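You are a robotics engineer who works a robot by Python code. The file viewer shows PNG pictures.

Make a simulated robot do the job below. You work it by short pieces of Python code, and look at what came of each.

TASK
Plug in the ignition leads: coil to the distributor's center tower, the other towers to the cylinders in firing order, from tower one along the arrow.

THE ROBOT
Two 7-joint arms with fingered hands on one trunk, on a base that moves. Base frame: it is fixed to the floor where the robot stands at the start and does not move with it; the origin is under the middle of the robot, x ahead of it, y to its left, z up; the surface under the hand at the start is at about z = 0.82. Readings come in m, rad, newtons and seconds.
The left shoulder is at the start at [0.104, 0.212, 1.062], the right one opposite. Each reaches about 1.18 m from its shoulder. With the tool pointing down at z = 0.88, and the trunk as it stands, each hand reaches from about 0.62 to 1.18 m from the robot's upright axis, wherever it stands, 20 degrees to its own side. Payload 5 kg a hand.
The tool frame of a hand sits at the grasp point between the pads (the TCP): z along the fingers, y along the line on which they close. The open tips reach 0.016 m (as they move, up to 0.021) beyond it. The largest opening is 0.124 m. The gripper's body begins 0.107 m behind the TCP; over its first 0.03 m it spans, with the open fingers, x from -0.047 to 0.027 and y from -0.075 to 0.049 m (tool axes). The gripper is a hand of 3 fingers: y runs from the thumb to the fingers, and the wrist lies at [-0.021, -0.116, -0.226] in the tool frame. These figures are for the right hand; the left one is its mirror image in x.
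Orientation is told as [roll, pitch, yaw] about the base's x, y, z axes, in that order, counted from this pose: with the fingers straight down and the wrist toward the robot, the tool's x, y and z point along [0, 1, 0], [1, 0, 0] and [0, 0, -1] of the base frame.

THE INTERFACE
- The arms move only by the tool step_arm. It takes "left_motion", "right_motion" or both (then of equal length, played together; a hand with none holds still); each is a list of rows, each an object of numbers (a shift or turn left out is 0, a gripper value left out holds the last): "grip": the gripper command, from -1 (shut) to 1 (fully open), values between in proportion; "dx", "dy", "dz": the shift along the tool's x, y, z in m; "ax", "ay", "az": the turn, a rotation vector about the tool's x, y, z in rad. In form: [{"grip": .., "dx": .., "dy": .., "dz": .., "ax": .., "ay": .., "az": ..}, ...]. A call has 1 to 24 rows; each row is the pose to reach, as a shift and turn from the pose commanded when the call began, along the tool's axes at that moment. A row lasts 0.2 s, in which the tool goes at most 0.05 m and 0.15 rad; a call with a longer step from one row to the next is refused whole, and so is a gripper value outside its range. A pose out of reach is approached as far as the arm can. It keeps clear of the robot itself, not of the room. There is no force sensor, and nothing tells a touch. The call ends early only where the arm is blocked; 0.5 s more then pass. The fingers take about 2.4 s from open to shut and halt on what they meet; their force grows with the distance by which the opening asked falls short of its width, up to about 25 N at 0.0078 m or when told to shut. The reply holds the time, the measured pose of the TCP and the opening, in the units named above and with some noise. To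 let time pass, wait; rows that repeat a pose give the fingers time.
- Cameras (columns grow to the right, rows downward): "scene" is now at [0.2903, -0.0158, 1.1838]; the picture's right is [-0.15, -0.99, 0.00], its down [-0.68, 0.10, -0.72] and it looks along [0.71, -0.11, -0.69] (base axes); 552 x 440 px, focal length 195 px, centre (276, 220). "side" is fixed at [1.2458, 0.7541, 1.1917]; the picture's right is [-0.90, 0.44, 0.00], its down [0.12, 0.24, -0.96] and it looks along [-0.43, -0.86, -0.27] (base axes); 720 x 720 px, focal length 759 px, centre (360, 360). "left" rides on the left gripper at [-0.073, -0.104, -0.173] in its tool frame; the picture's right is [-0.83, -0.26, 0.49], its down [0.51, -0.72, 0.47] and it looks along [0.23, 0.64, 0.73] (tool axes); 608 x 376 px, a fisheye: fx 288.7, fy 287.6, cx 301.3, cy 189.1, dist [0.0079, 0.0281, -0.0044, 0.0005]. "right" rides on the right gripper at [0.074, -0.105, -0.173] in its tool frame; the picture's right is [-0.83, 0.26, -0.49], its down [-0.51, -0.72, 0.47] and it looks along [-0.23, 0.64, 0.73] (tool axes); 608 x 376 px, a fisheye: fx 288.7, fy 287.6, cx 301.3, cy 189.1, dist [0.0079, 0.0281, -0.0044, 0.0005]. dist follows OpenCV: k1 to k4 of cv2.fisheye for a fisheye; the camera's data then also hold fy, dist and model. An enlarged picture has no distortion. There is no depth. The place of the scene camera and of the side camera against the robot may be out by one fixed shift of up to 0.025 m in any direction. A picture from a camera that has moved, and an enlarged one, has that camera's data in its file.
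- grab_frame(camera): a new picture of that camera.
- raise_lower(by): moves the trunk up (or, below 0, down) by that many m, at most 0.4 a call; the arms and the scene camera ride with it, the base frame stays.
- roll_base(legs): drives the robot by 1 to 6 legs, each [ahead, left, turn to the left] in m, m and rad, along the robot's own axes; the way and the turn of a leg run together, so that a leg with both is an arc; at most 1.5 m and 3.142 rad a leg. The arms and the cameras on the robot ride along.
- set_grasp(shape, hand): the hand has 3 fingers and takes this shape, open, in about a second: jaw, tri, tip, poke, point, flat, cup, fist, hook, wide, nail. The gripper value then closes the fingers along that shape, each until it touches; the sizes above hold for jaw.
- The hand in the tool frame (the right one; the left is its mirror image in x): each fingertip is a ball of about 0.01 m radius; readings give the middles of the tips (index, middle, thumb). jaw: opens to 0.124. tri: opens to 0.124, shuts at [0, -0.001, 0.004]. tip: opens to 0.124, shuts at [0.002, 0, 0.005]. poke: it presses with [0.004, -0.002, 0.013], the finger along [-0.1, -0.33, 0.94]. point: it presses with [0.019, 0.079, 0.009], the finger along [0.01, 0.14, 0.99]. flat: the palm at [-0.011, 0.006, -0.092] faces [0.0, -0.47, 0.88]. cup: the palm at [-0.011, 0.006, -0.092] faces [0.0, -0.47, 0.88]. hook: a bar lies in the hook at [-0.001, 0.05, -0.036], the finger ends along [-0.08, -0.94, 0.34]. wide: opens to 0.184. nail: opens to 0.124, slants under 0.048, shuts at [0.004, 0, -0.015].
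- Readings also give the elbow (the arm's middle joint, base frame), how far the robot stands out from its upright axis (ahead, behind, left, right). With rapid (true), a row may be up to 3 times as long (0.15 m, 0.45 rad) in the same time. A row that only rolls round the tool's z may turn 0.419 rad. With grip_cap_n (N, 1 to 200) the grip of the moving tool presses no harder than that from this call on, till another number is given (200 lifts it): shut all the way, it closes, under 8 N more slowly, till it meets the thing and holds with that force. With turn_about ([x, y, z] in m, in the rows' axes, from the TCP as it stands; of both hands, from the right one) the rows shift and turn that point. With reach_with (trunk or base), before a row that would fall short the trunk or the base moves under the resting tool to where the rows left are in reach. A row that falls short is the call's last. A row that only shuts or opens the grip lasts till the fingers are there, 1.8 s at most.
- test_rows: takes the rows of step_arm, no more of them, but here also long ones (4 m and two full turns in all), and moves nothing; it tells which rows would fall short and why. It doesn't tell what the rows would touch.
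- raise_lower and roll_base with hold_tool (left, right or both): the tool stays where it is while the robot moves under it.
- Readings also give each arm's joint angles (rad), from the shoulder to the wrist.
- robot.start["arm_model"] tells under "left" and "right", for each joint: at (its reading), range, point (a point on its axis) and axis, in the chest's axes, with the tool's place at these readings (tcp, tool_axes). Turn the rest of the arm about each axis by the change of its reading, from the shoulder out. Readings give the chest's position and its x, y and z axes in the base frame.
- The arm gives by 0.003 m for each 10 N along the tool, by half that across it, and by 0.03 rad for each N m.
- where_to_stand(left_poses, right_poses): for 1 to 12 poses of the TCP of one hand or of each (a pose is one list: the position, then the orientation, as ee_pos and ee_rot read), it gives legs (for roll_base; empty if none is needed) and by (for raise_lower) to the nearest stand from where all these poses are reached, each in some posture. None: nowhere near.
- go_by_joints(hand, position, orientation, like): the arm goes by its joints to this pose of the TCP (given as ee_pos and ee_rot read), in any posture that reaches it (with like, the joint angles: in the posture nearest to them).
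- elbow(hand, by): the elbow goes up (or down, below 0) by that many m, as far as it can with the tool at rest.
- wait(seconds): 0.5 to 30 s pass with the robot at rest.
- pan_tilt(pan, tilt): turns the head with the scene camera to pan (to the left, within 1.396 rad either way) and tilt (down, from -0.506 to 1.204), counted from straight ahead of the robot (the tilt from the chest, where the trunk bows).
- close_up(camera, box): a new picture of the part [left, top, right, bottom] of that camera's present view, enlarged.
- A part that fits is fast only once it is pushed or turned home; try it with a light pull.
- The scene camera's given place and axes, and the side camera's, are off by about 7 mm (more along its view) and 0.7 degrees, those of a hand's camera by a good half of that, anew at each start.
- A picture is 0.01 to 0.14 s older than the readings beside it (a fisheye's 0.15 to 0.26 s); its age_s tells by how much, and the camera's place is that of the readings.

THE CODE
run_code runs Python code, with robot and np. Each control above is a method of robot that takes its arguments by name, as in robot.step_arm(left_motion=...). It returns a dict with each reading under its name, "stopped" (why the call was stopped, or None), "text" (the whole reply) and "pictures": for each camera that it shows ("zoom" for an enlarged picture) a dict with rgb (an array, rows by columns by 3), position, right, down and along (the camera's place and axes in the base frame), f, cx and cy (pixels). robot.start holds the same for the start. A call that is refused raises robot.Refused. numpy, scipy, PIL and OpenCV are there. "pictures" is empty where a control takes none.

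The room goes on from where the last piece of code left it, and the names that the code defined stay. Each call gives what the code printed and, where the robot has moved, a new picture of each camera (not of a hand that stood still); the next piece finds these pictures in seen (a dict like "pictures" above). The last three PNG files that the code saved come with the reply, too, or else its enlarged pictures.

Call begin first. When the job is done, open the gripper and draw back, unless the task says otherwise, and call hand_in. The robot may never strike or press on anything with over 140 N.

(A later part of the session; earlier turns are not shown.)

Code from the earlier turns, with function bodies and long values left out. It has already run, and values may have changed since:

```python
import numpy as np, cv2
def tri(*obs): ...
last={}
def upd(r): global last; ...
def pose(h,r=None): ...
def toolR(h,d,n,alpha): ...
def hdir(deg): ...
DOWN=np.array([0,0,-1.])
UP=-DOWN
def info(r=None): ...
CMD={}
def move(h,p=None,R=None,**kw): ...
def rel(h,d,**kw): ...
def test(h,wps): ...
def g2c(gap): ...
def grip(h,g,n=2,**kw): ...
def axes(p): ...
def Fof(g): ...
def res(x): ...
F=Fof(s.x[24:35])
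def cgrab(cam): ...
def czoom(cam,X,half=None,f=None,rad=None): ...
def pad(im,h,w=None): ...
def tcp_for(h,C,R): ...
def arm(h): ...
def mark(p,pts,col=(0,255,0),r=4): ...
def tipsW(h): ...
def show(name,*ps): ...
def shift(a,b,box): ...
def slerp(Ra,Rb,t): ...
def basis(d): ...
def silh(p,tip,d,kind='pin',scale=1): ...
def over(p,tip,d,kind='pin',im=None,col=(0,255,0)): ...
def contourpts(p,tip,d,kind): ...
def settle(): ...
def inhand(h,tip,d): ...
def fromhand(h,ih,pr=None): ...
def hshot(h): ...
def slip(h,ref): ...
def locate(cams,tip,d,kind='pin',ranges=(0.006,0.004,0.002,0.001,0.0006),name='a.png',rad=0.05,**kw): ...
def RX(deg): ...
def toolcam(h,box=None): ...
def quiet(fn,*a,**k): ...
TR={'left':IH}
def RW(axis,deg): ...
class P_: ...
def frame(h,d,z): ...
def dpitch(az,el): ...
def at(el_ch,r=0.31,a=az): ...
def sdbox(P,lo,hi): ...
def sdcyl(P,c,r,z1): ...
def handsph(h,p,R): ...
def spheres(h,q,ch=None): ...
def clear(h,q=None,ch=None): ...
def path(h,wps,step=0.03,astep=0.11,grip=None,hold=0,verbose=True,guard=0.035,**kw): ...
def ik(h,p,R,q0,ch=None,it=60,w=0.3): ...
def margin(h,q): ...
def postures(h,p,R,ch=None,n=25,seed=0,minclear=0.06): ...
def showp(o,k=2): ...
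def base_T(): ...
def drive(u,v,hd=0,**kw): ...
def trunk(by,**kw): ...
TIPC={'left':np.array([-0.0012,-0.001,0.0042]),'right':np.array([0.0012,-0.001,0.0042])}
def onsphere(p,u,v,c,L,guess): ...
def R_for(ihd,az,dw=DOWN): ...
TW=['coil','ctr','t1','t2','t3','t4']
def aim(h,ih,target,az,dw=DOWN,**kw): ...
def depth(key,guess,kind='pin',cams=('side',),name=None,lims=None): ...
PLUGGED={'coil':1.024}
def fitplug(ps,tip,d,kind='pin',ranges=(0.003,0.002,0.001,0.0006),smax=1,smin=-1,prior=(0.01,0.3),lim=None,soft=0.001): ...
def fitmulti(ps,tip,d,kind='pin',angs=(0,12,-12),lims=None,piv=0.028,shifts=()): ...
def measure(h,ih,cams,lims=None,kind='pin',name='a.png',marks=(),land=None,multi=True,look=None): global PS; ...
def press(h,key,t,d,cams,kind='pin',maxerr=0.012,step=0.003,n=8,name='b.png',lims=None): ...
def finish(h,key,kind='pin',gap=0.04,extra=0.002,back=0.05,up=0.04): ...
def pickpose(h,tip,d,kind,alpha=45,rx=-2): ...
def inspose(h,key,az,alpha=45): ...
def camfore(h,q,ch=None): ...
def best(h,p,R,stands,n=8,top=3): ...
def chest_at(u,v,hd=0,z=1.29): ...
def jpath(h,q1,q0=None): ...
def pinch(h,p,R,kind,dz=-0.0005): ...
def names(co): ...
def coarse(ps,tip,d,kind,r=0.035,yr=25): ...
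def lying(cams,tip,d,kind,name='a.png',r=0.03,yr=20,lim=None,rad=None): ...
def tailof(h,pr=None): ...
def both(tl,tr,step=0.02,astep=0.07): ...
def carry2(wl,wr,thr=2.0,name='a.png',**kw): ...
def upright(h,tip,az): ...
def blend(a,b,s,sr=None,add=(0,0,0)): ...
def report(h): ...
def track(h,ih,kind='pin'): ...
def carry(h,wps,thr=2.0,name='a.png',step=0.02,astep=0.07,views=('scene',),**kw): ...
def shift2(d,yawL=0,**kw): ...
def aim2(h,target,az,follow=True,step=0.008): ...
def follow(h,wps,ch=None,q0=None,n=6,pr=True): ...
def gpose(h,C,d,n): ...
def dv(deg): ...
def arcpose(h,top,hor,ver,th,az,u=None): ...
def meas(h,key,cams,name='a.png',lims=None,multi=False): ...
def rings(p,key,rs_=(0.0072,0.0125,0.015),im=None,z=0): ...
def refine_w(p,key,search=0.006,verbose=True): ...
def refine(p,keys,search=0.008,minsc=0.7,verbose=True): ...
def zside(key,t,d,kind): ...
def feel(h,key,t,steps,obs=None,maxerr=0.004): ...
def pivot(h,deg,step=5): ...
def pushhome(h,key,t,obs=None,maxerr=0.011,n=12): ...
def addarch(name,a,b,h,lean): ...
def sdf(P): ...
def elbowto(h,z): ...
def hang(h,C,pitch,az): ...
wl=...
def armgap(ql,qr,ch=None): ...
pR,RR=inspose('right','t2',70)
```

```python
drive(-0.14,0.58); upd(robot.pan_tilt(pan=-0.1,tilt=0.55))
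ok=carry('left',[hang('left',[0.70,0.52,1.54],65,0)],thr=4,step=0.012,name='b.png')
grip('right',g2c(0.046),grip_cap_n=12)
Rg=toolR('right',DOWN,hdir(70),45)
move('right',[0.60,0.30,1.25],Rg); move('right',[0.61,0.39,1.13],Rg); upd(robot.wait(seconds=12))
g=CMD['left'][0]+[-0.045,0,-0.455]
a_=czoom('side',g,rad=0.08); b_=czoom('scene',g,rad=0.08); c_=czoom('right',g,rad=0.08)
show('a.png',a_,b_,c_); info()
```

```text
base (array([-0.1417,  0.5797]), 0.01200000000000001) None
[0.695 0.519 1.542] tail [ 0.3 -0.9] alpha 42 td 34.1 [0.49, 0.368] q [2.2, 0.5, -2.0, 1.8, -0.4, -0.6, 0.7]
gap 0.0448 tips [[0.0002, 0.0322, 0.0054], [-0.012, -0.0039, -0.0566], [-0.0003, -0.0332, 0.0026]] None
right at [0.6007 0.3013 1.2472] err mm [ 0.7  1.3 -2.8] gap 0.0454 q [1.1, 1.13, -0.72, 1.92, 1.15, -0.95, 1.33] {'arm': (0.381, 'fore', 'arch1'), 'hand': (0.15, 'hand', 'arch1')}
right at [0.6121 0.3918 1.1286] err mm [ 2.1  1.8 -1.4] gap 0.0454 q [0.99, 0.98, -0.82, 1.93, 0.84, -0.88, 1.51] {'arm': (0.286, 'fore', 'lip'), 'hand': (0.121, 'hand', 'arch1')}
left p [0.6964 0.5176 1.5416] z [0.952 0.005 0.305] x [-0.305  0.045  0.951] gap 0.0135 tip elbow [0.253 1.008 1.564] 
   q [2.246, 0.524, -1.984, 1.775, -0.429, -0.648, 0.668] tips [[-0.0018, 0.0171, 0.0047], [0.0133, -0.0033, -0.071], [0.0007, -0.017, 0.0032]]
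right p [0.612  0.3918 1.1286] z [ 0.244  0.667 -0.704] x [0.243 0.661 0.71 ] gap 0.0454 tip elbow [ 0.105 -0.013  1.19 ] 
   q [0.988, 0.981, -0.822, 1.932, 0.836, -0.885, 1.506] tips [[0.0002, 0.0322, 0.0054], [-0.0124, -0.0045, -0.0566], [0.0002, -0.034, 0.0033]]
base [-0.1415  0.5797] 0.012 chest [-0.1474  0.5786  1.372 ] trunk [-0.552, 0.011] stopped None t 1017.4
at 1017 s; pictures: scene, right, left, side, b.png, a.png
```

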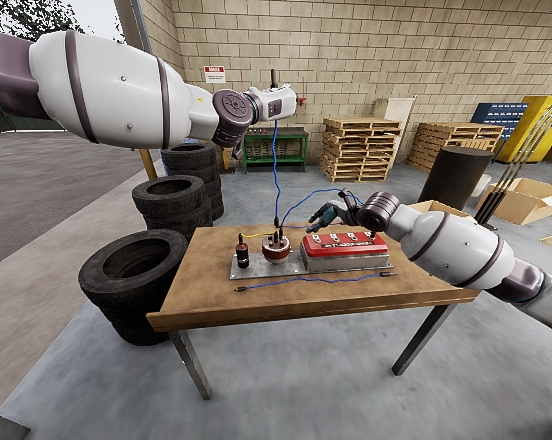

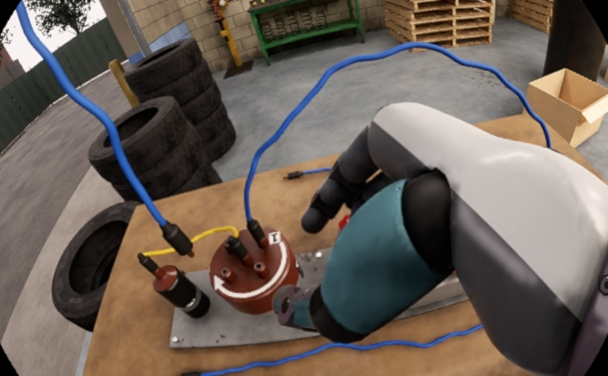

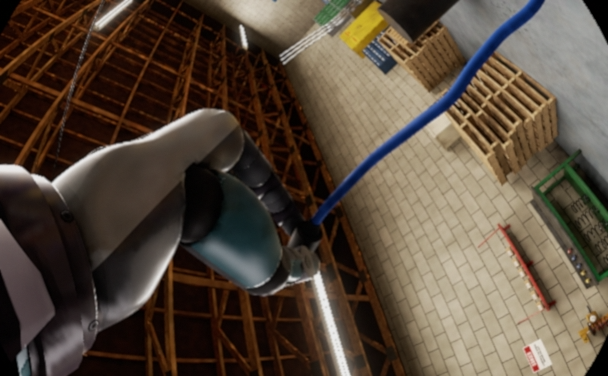

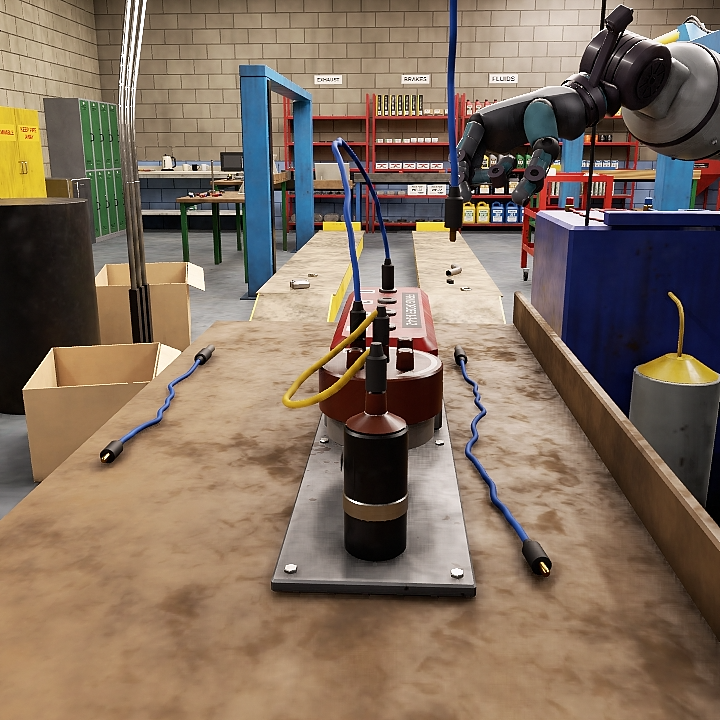

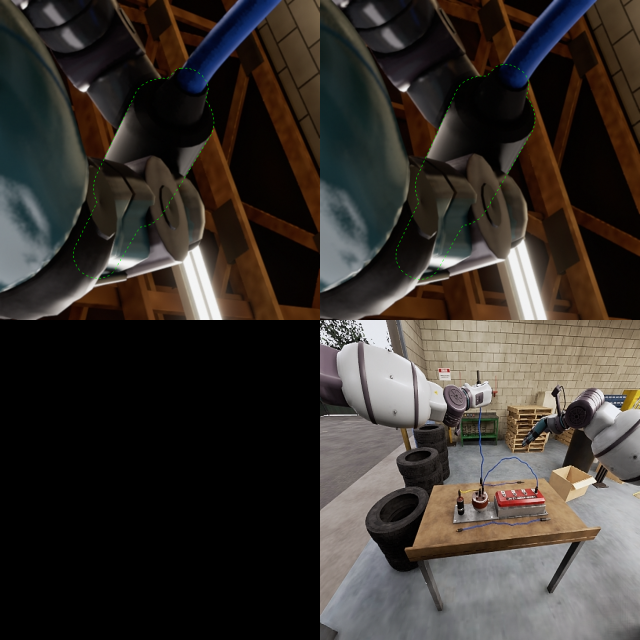

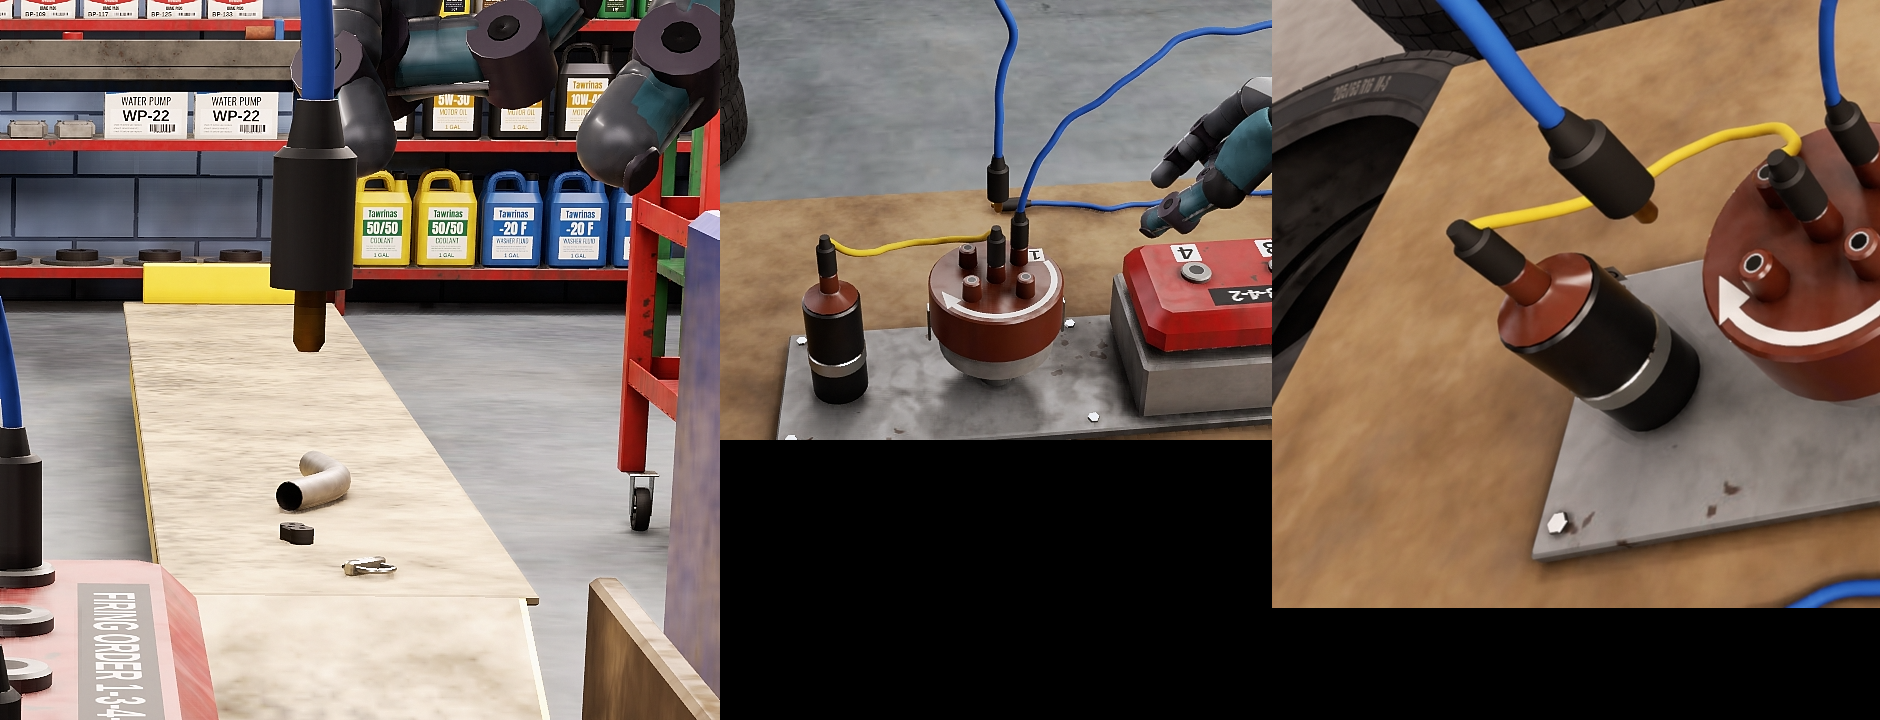

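```python
print(TW); TW=[k for k in TW if k not in PLUGGED]; print(TW)
def airgrab(h,Hp,az,cams,alpha=45,lims=None,cap=16):
    o='left' if h=='right' else 'right'; prev=None
    for i in range(6):
        Hp=locate(cams,*Hp,'pin',ranges=(0.003,0.002,0.001,0.0006),name=None)
        if prev is not None and np.linalg.norm(Hp[0]-prev)<0.0004: break
        prev=Hp[0]; upd(robot.wait(seconds=0.5 if i==0 else 4))
    else: print('not still'); return False
    def gp():
        Rg=toolR(h,Hp[1],hdir(az),alpha); return tcp_for(h,Hp[0]-Hp[1]*0.029,Rg),Rg
    pg,Rg=gp()
    if not move(h,pg-hdir(az)*0.045,Rg,step=0.02,verbose=False): return False
    settle(); Hp=locate(cams,*Hp,'pin',ranges=(0.003,0.002,0.001,0.0006),name=None); pg,Rg=gp()
    if not move(h,pg,Rg,step=0.012,verbose=False): return False
    settle(); grip(h,g2c(0.030),grip_cap_n=12); settle()
    t,d=measure(h,inhand(h,*Hp),cams,lims=lims or [None,(0.02,1),None],multi=False,name='b.png'); TR[h]=inhand(h,t,d); report(h)
    pm,Rm_=pose(h); C_=t-d*0.029; e=(C_-(pm+Rm_@TIPC[h])); print('centre error mm',(e*1000).round(1))
    if np.linalg.norm(e)>0.004: return False
    rel(h,hdir(az)*((e@hdir(az))*0.7+0.0003),verbose=False); settle()
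    grip(h,-1,n=3,grip_cap_n=cap); settle()
    rel(o,[0,0,-0.007],step=0.006,verbose=False); settle()
    t,d=measure(h,TR[h],cams,lims=lims or [None,(0.03,1),None],multi=False); TR[h]=inhand(h,t,d); report(h); return True
g,e=tri((a_,309,351),(b_,998-720,211),(c_,1652-1272,219)); print(g,e)
ok=airgrab('right',(g,DOWN),70,['side','right','scene'])
```

```text
['coil', 'ctr', 't1', 't2', 't3', 't4']
['t2', 't3', 't4']
[0.6613 0.5143 1.0888] [0.0003 0.001  0.0009]
fit tip [0.6611 0.5147 1.0888] d [ 0.002 -0.009 -1.   ] off [-1.1  0.4] n 443 inl 0.71
fit tip [0.6611 0.5146 1.0888] d [ 0.002 -0.009 -1.   ] off [-1.   0.4] n 433 inl 0.79
fit tip [0.6609 0.5145 1.0888] d [-0.    -0.013 -1.   ] off [-0.1 -1.1] n 423 inl 0.73
gap 0.0291 tips [[0.0017, 0.0239, 0.0048], [-0.0136, -0.0053, -0.0569], [-0.0004, -0.0252, 0.003]] None
refine scene ['t2', 't3', 't4'] shift mm 1.1
multi fit tip [0.6612 0.5143 1.0887] d [ 0.002 -0.013 -1.   ] off [-0.6 -1.4] n 348 inl 0.79
right alpha 45.1 side 0.1  s 28.2 mm  outward offset -0.2 mm  td 49.9
centre error mm [-1.3 -2.5  0.7]
gap 0.0128 tips [[0.0029, 0.0156, 0.0049], [-0.0129, -0.0042, -0.0688], [-0.0005, -0.017, 0.003]] None
refine scene ['t2', 't3', 't4'] shift mm 1.1
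multi fit tip [0.6645 0.5147 1.0889] d [ 0.051  0.014 -0.999] off [ 0.2 -0.5] n 342 inl 0.71
right alpha 47.4 side 2.2  s 29.7 mm  outward offset 2.1 mm  td 33.3
at 1029 s; pictures: scene, right, left, side, b.png, a.png
```

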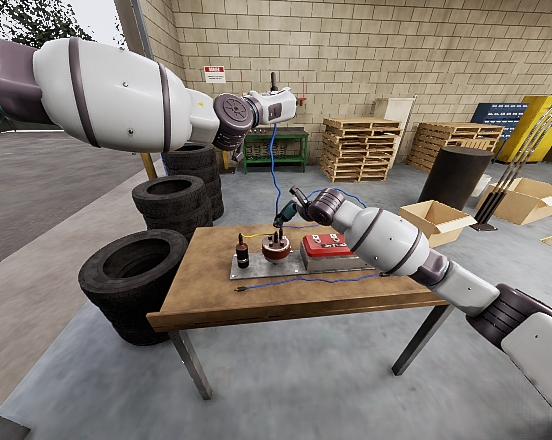

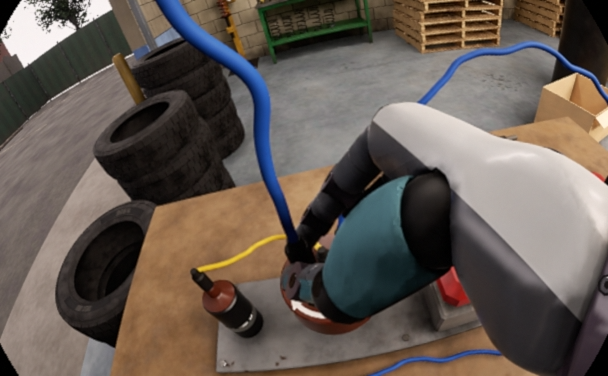

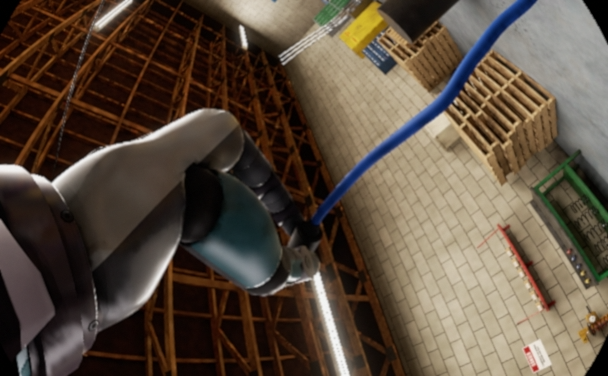

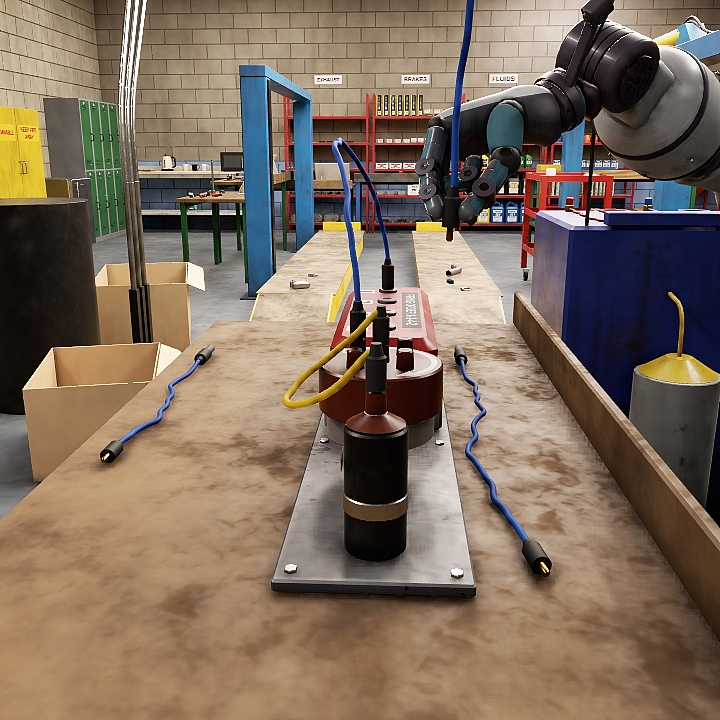

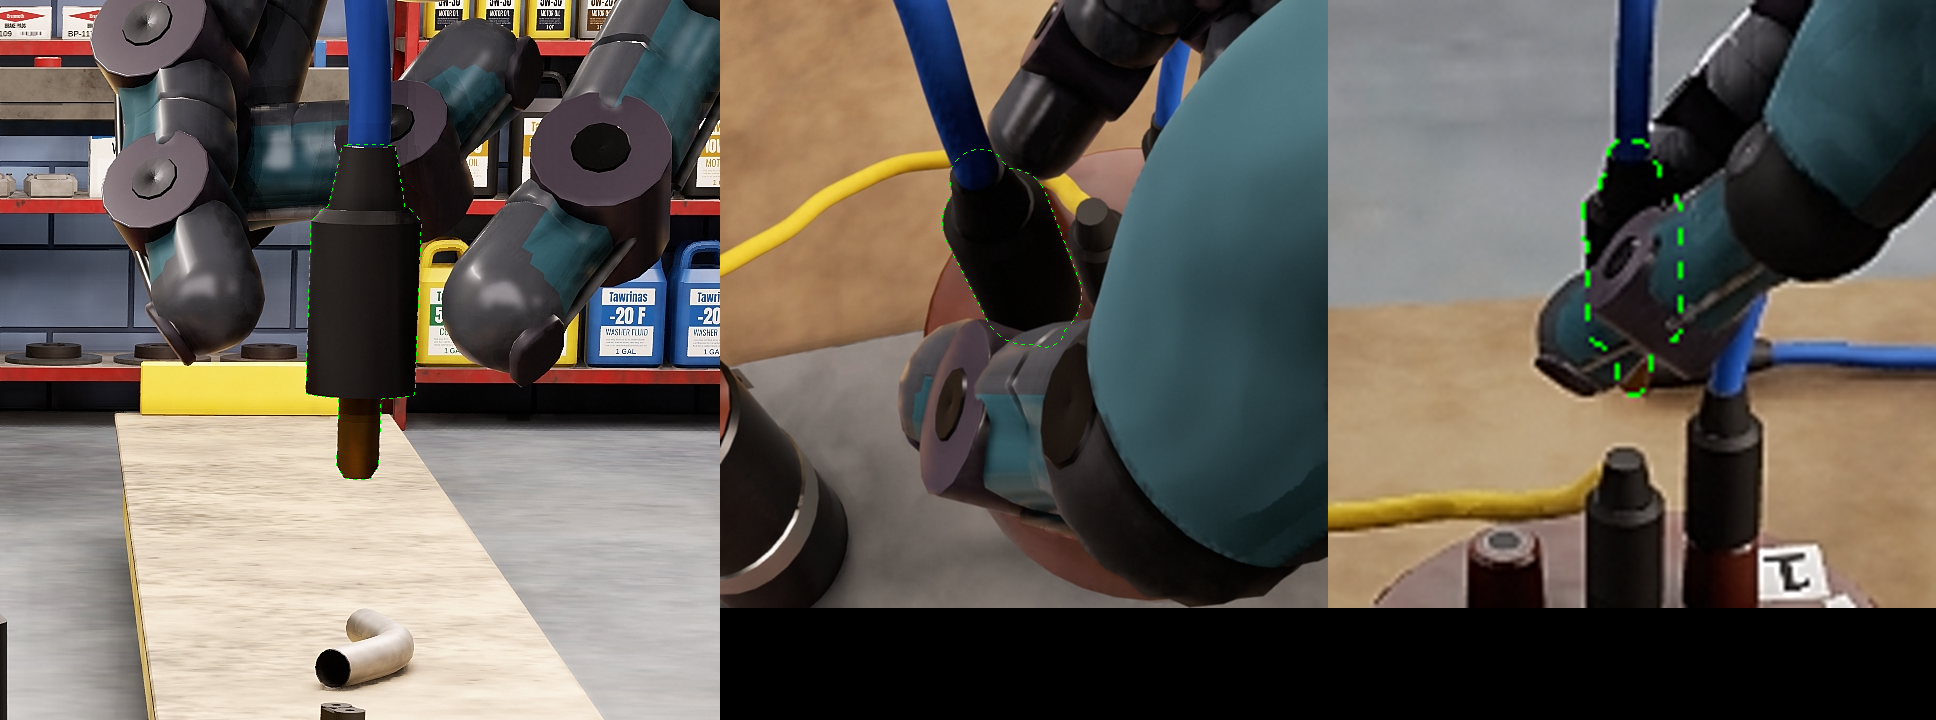

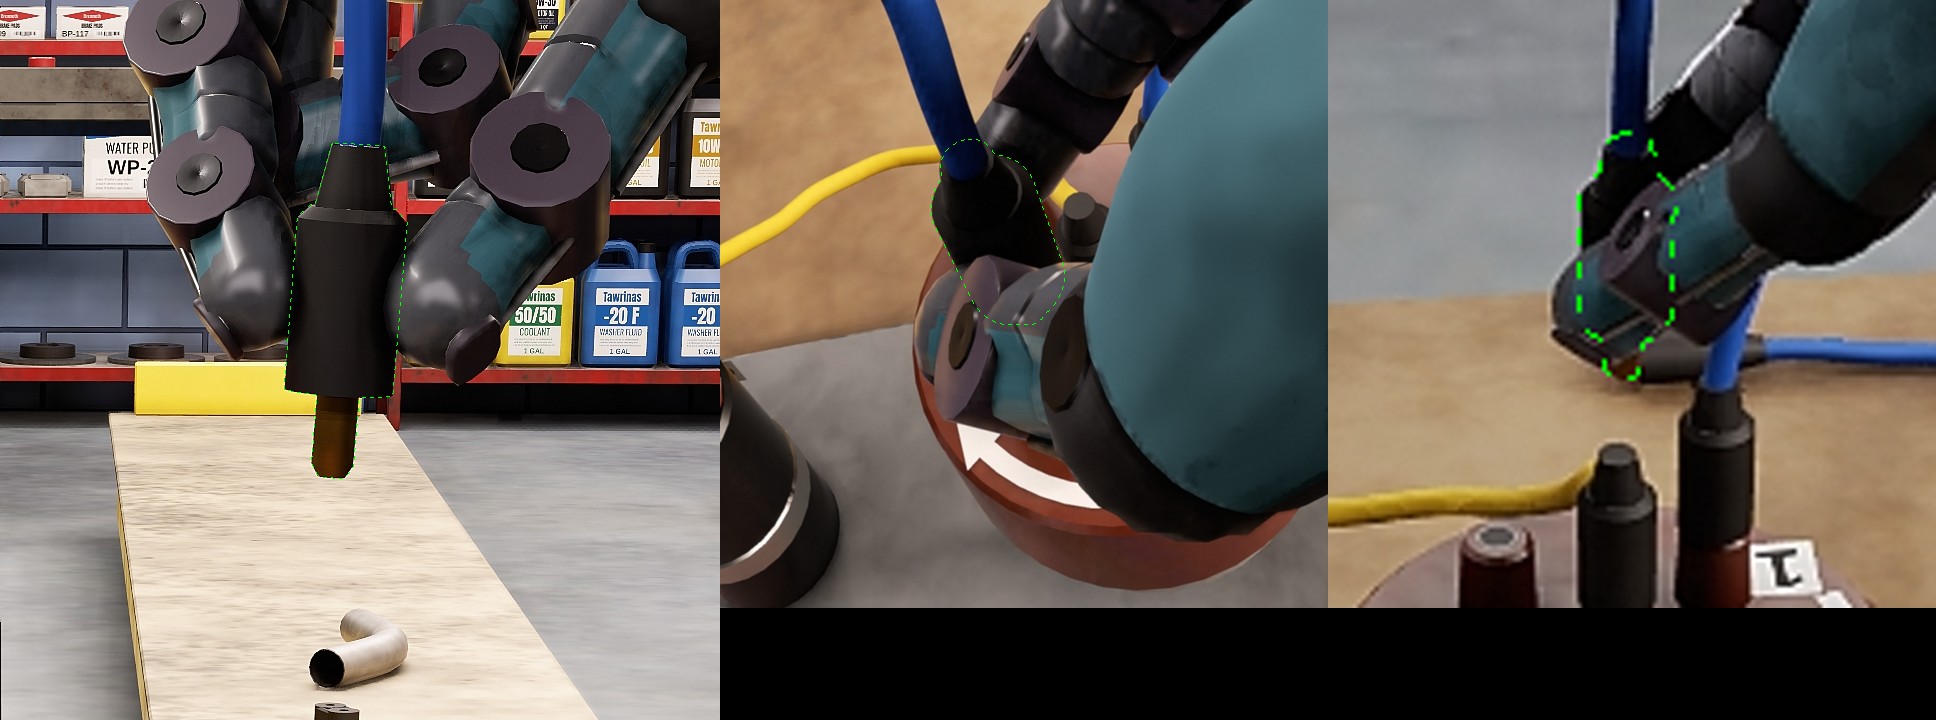

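```python
aim2('right',F['t2']+[-0.005,-0.003,0.06],70,step=0.012); aim2('right',F['t2']+[0,0,0.012],70)
t,d=meas('right','t2',['side','right','scene']); print(clear('right'),clear('left'))
```

```text
refine scene ['t2', 't3', 't4'] shift mm 1.1
multi fit tip [0.7054 0.4844 0.9935] d [-0.028  0.012 -1.   ] off [0.9 0.5] n 336 inl 0.67
right alpha 47.5 side 0.5  s 30.1 mm  outward offset 1.8 mm  td 32.5
tip-hole mm [-1.6  0.9 11.8] [-0.028  0.012 -1.   ]
{'arm': (0.18, 'fore', 'lip'), 'hand': (0.033, 'hand', 'arch1')} {'arm': (0.383, 'fore', 'p_coil'), 'hand': (0.25, 'hand', 'arch1')}
at 1035 s; pictures: scene, right, left, side, a.png
```

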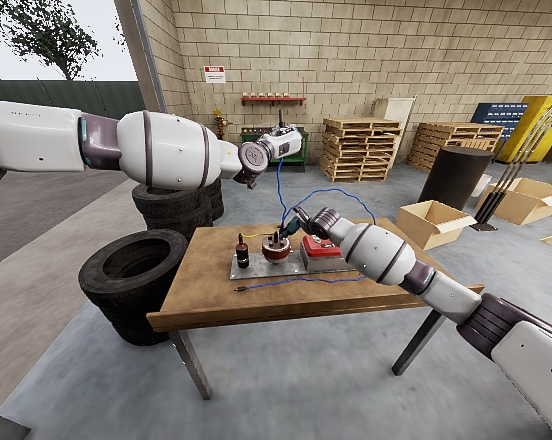

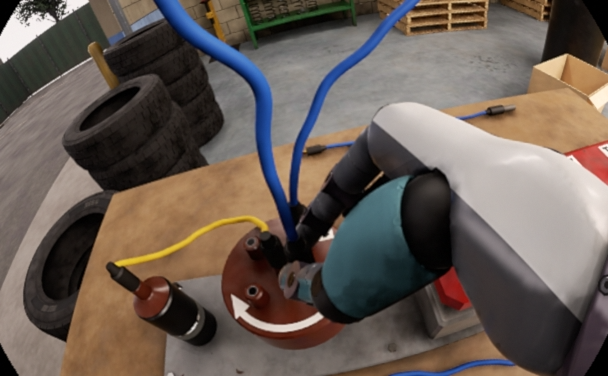

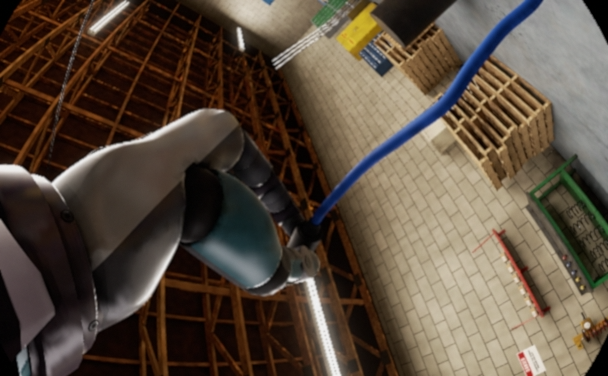

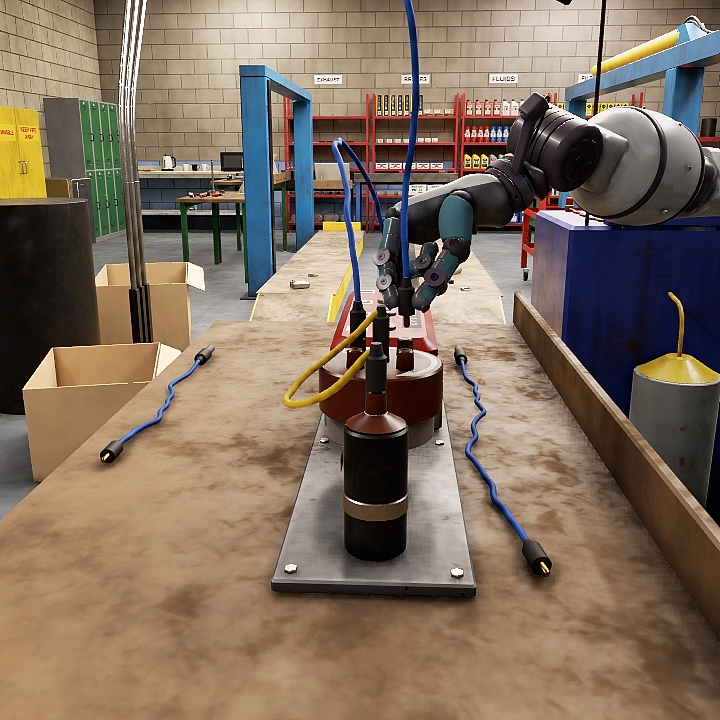

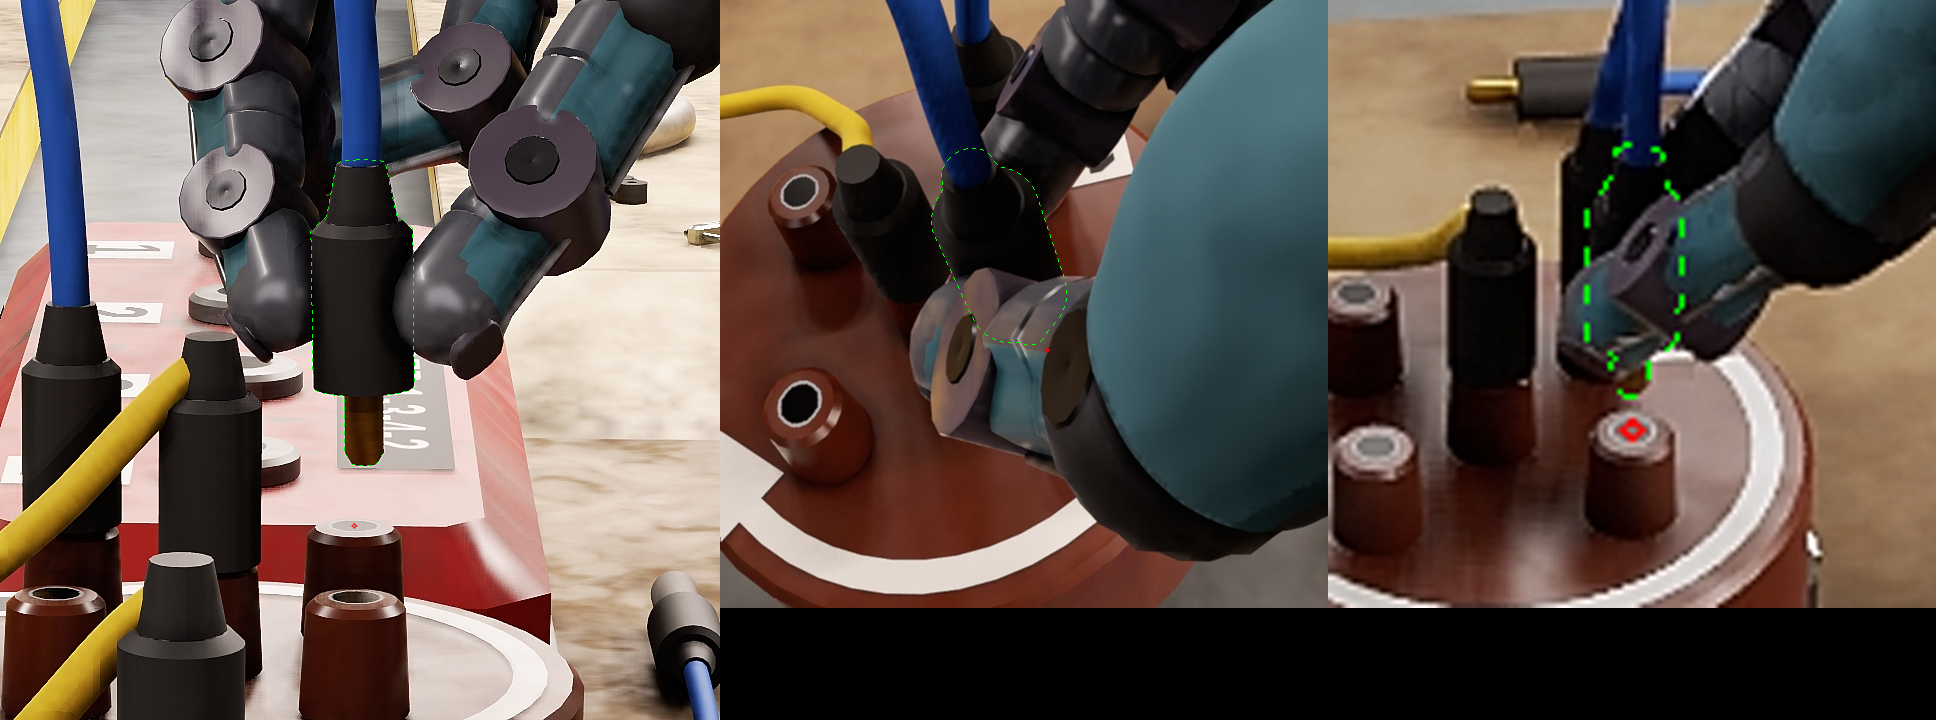

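```python
aim2('right',F['t2']+[0,0,0.002],70)
t,d=meas('right','t2',['side','right','scene'],name='c.png'); e=t-F['t2']
if np.hypot(*e[:2])>0.0005: rel('right',[-e[0],-e[1],0],verbose=False); settle(); t=t-[e[0],e[1],0]
if np.hypot(*e[:2])<0.002:
    t=feel('right','t2',t,[[0,0,-0.003],[0,0,-0.003]])
    if t[2]<F['t2'][2]-0.002:
        rel('left',[0,0,-0.014],step=0.008,verbose=False); t=pushhome('right','t2',t,obs='scene',n=7)
```

```text
refine scene ['t3', 't4'] shift mm 1.0
multi fit tip [0.7069 0.4834 0.9838] d [ 0.     0.009 -1.   ] off [-0.2 -1.4] n 324 inl 0.67
right alpha 47.9 side 0.3  s 29.9 mm  outward offset 1.4 mm  td 32.5
tip-hole mm [-0.1 -0.1  2.2] [ 0.     0.009 -1.   ]
[ 0.  0. -3.] tip [-0.  -0.4] du -0.000 err [-0.1  1.6 -1.2]
[ 0.  0. -3.] tip [-0.  -2.9] du 0.002 err [1.6 2.6 0. ]
tip [ 0.  -4.6] du 0.010 err [1.  2.1 1.1] [[3, 16, 5], [1, -17, 3]]
tip [ 0.2 -7.6] du 0.017 err [0.4 2.7 1. ] [[3, 16, 5], [1, -17, 3]]
tip [ 0.2 -8.7] du 0.018 err [0.5 2.2 1.3] [[3, 16, 5], [1, -17, 3]]
tip [-0.1 -9.7] du -0.009 err [0.6 0.4 3.9] [[3, 16, 5], [2, -17, 3]]
tip [ -0.1 -13.1] du -0.007 err [1.5 0.2 3.4] [[3, 16, 5], [2, -17, 3]]
tip [ -0.  -14.2] du -0.004 err [1.5 1.3 5.3] [[3, 16, 5], [2, -17, 3]]
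at 1046 s; pictures: scene, right, left, side, c.png, a.png, b.png
```

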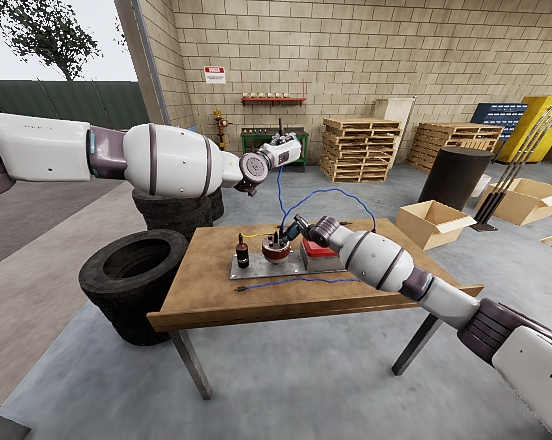

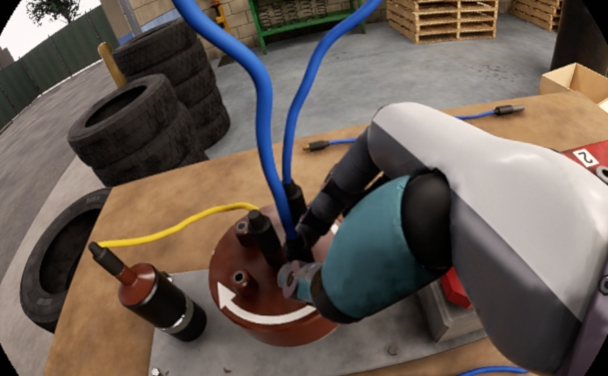

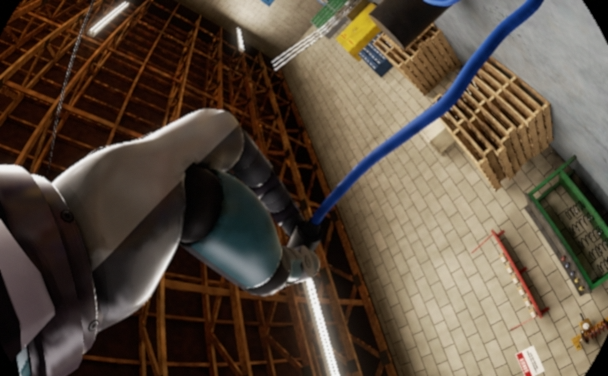

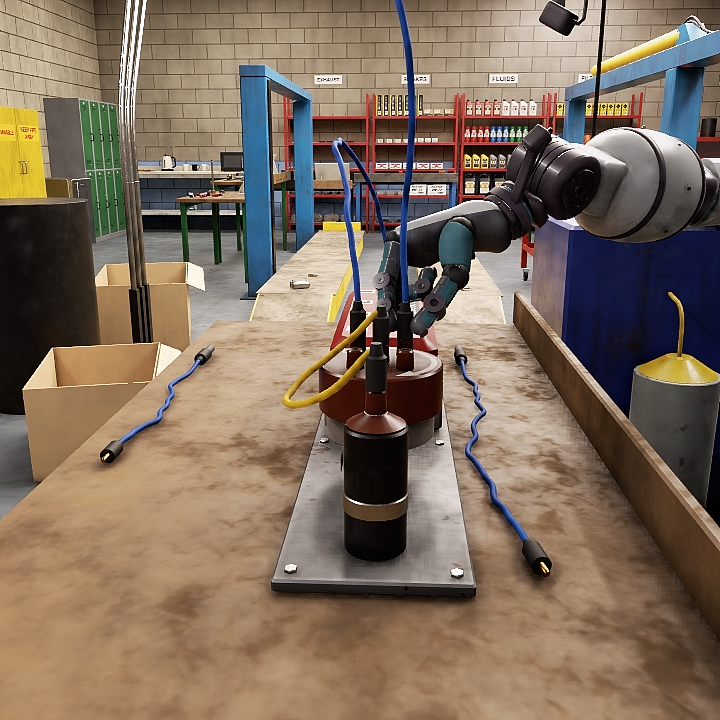

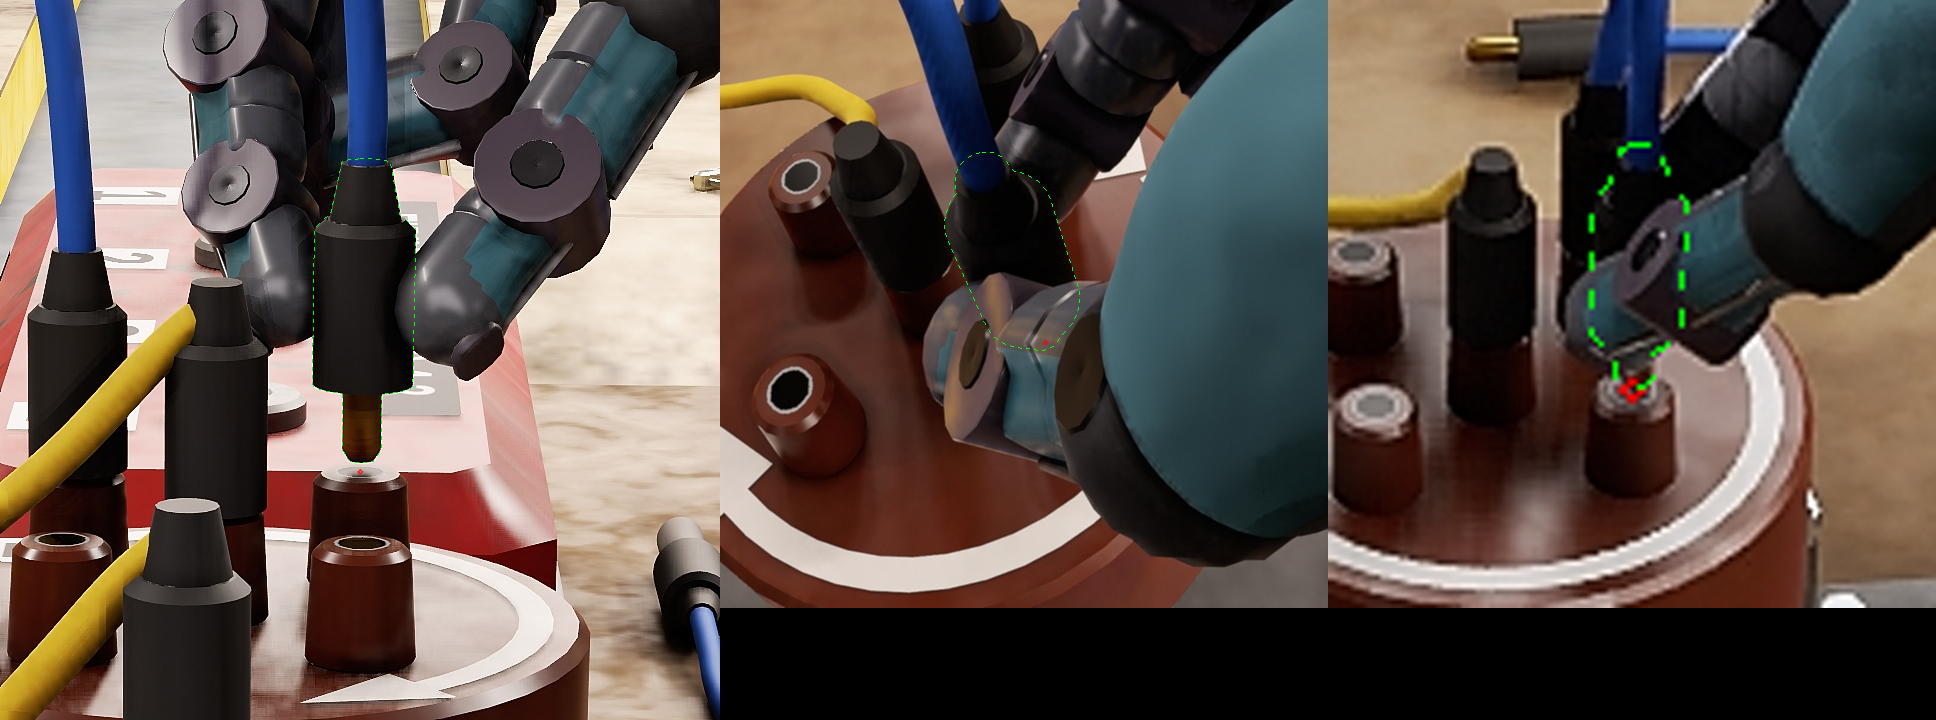

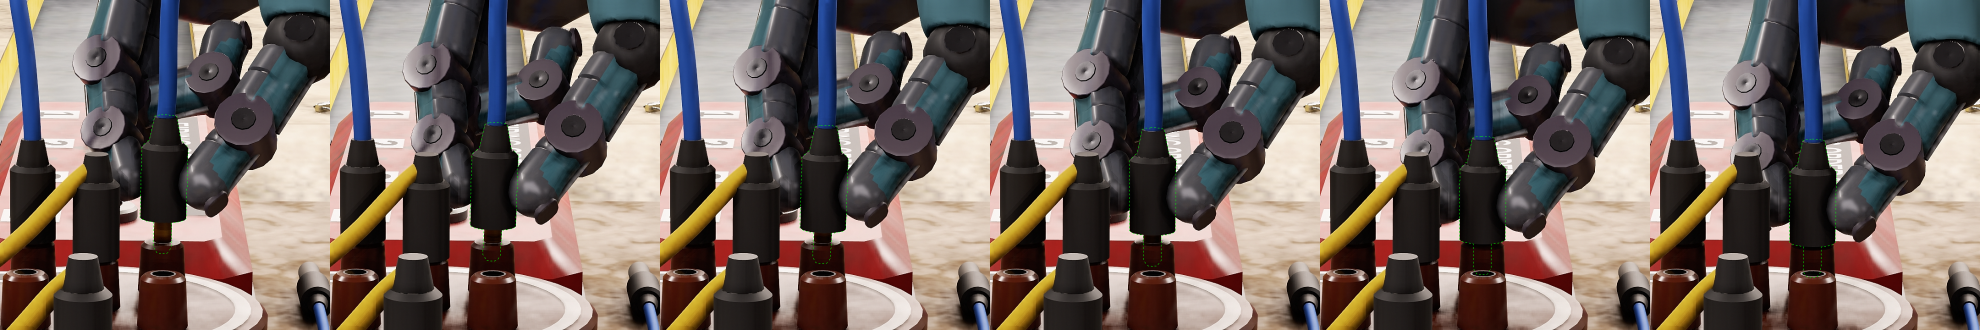

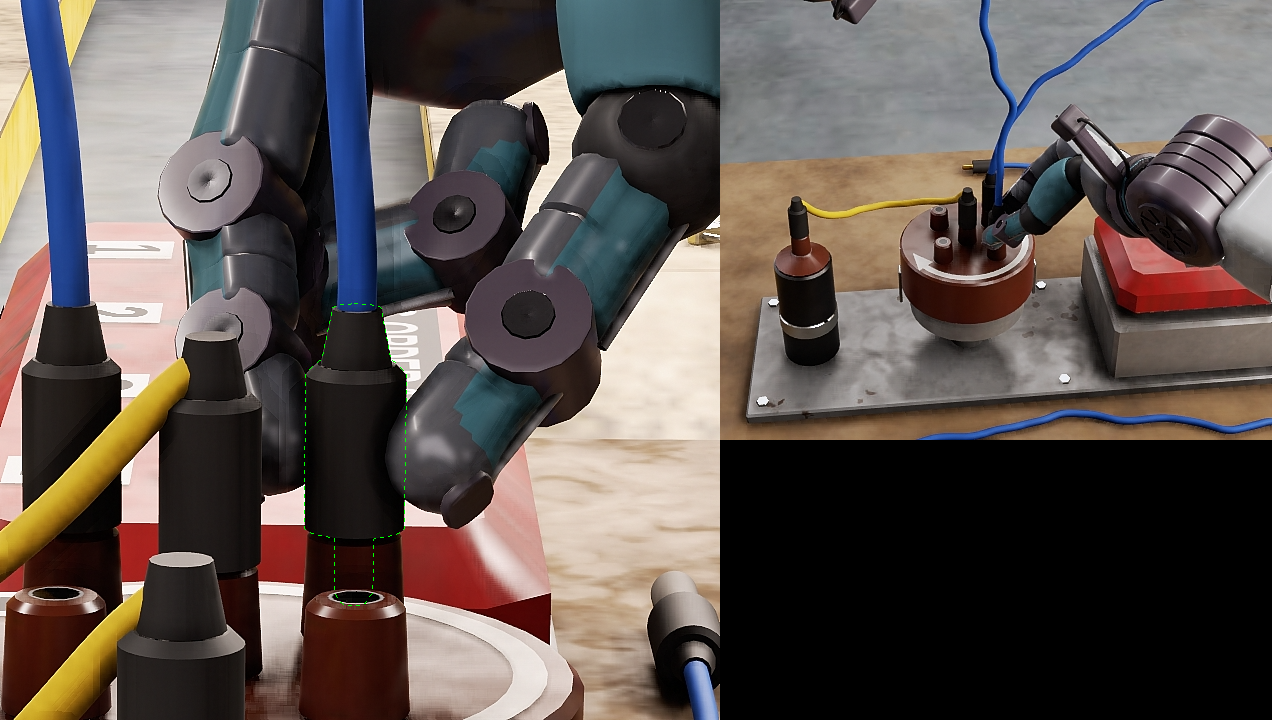

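```python
finish('right','t2',gap=0.032,extra=0.0005)
TW=[k for k in TW if k not in PLUGGED]
print('depth',depth('t2',0.014)[0])
move('right',[0.62,0.12,1.20]); 
top=F['t2']+[0,0,0.040]; print(np.linalg.norm(tailof('left')-top),tailof('left')-top)
for aze in(0,20):
  arc=[arcpose('left',top,*a) for a in [(0.045,0.345,15,0,0.715),(0.10,0.33,35,0,0.71),(0.15,0.305,52,0,0.71),(0.19,0.27,70,0,0.71),(0.22,0.23,88,0,0.712),(0.243,0.185,105,aze*0.2,0.715),(0.255,0.14,122,aze*0.4,0.72),(0.26,0.10,140,aze*0.6,0.725),(0.263,0.07,160,aze*0.8,0.73),(0.264,0.05,180,aze,0.734)]]
  for st in [(-0.15,0.3),(-0.15,0.1),(-0.25,0.1)]:
    ch=chest_at(*st,0,1.372); print(aze,st)
    q=ik('left',*arc[0],last['left_joint angles'],ch)[0]; follow('left',arc[1::2],ch,q0=q)
```

```text
pressed, pulled (depth, arm give): [(np.float64(14.2), np.float64(5.9)), (np.float64(14.3), np.float64(-1.8))]
gap 0.0337 tips [[0.0017, 0.0261, 0.0052], [-0.013, -0.0049, -0.0574], [-0.0006, -0.0269, 0.0044]] None
right at [0.6821 0.4146 1.1068] err mm [ 1.1  2.3 -0.3] gap 0.0337 q [1.08, 0.83, -0.89, 1.73, 0.82, -0.91, 1.43] {'arm': (0.253, 'fore', 'lip'), 'hand': (0.054, 'hand', 'arch1')}
depth 0.01459817036110933
right at [0.6229 0.1217 1.1994] err mm [ 2.9  1.7 -0.6] gap 0.0337 q [1.03, 1.27, -0.73, 1.63, 1.5, -0.81, 0.86] {'arm': (0.372, 'fore', 'lip'), 'hand': (0.126, 'hand', 'arch1')}
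0.3671271082599268 [0.027  0.0045 0.3661]
0 (-0.15, 0.3)
   [0.7  0.37 1.38] [ 2.07  0.78 -2.12  1.7  -1.64 -0.45  0.93] e 0.0000 elb [0.22 0.82 1.47] [0.328, 0.156]
   [0.7  0.26 1.3 ] [ 2.28  0.49 -2.38  1.69 -1.18 -0.14  0.38] e 0.0000 elb [0.25 0.71 1.57] [0.317, 0.109]
   [0.71 0.21 1.2 ] [ 2.46 -0.03 -2.57  1.63 -0.13 -0.03 -0.51] e 0.1191 elb [0.24 0.48 1.66] [0.337, 0.137]
   [0.72 0.2  1.1 ] [ 2.22 -0.09 -2.57  1.41 -1.59  0.69  0.54] e 0.0002 elb [0.3  0.45 1.56] [0.242, 0.115]
   [0.73 0.22 1.04] [ 1.98 -0.27 -2.57  1.12 -1.73  1.29  0.2 ] e 0.0002 elb [0.31 0.36 1.45] [0.201, 0.101]
0 (-0.15, 0.1)
   [0.7  0.37 1.38] [ 2.13  1.01 -2.22  1.58 -2.25 -0.62  1.51] e 0.0000 elb [0.13 0.7  1.46] [0.33, 0.156]
   [0.7  0.26 1.3 ] [ 2.34  0.78 -2.49  1.67 -2.51 -0.28  1.53] e 0.0000 elb [0.17 0.63 1.55] [0.321, 0.109]
   [0.71 0.21 1.2 ] [ 2.49  0.36 -2.57  1.74 -2.86 -0.03  1.87] e 0.1385 elb [0.22 0.46 1.66] [0.347, 0.137]
   [0.72 0.2  1.1 ] [ 2.23  0.29 -2.57  1.61 -1.88  0.67  0.51] e 0.0001 elb [0.29 0.43 1.56] [0.243, 0.115]
   [0.73 0.22 1.04] [ 2.05  0.08 -2.57  1.44 -2.    1.23  0.29] e 0.0002 elb [0.33 0.33 1.49] [0.201, 0.101]
0 (-0.25, 0.1)
   [0.7  0.37 1.38] [ 2.05  0.8  -2.23  1.23 -2.25 -0.76  1.64] e 0.0000 elb [0.11 0.63 1.46] [0.329, 0.156]
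   [0.7  0.26 1.3 ] [ 2.23  0.6  -2.5   1.33 -2.51 -0.45  1.64] e 0.0000 elb [0.14 0.56 1.54] [0.321, 0.109]
   [0.71 0.21 1.2 ] [ 2.35  0.27 -2.57  1.39 -2.86 -0.23  1.96] e 0.1334 elb [0.16 0.42 1.61] [0.34, 0.13]
   [0.72 0.2  1.1 ] [ 2.56 -0.2  -2.57  1.65 -2.86 -0.16  2.07] e 0.3983 elb [0.1  0.2  1.69] [0.491, 0.271]
   [0.73 0.22 1.04] [ 2.75 -0.4  -2.57  1.62 -2.86 -0.51  2.2 ] e 0.4582 elb [0.02 0.11 1.72] [0.556, 0.312]
20 (-0.15, 0.3)
   [0.7  0.37 1.38] [ 2.07  0.78 -2.12  1.7  -1.64 -0.45  0.93] e 0.0000 elb [0.22 0.82 1.47] [0.328, 0.156]
   [0.7  0.26 1.3 ] [ 2.28  0.49 -2.38  1.69 -1.18 -0.14  0.38] e 0.0000 elb [0.25 0.71 1.57] [0.317, 0.109]
   [0.71 0.21 1.2 ] [ 2.46 -0.03 -2.57  1.62 -0.44 -0.   -0.19] e 0.1195 elb [0.24 0.48 1.66] [0.337, 0.139]
   [0.72 0.2  1.1 ] [ 2.21 -0.14 -2.57  1.31 -1.32  0.79  0.41] e 0.0002 elb [0.3  0.43 1.56] [0.232, 0.107]
   [0.73 0.22 1.04] [ 1.81 -0.39 -2.57  0.7  -1.54  1.56  0.14] e 0.0001 elb [0.3  0.31 1.37] [0.157, 0.079]
20 (-0.15, 0.1)
   [0.7  0.37 1.38] [ 2.13  1.01 -2.22  1.58 -2.25 -0.62  1.51] e 0.0000 elb [0.13 0.7  1.46] [0.33, 0.156]
   [0.7  0.26 1.3 ] [ 2.34  0.78 -2.49  1.67 -2.51 -0.28  1.53] e 0.0000 elb [0.17 0.63 1.55] [0.321, 0.109]
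   [0.71 0.21 1.2 ] [ 2.5   0.35 -2.57  1.74 -2.86 -0.05  1.9 ] e 0.1466 elb [0.22 0.46 1.66] [0.352, 0.145]
   [0.72 0.2  1.1 ] [ 2.68 -0.31 -2.57  1.89 -2.86 -0.18  2.22] e 0.3683 elb [0.15 0.15 1.72] [0.461, 0.213]
   [0.73 0.22 1.04] [ 2.77 -0.4  -2.57  1.55 -2.86 -0.97  2.61] e 0.4190 elb [0.11 0.11 1.73] [0.532, 0.333]
20 (-0.25, 0.1)
   [0.7  0.37 1.38] [ 2.05  0.8  -2.23  1.23 -2.25 -0.76  1.64] e 0.0000 elb [0.11 0.63 1.46] [0.329, 0.156]
   [0.7  0.26 1.3 ] [ 2.23  0.6  -2.5   1.33 -2.51 -0.45  1.64] e 0.0000 elb [0.14 0.56 1.54] [0.321, 0.109]
   [0.71 0.21 1.2 ] [ 2.35  0.27 -2.57  1.39 -2.86 -0.25  1.99] e 0.1401 elb [0.16 0.42 1.61] [0.344, 0.137]
   [0.72 0.2  1.1 ] [ 2.59 -0.26 -2.57  1.59 -2.86 -0.42  2.3 ] e 0.4151 elb [0.09 0.17 1.69] [0.508, 0.274]
   [0.73 0.22 1.04] [ 2.61 -0.4  -2.57  1.28 -2.86 -1.15  2.54] e 0.4708 elb [0.07 0.11 1.68] [0.573, 0.37]
at 1058 s; pictures: scene, right, side, 2133_zoom.png, 2137_zoom.png, 2144_zoom.png
```

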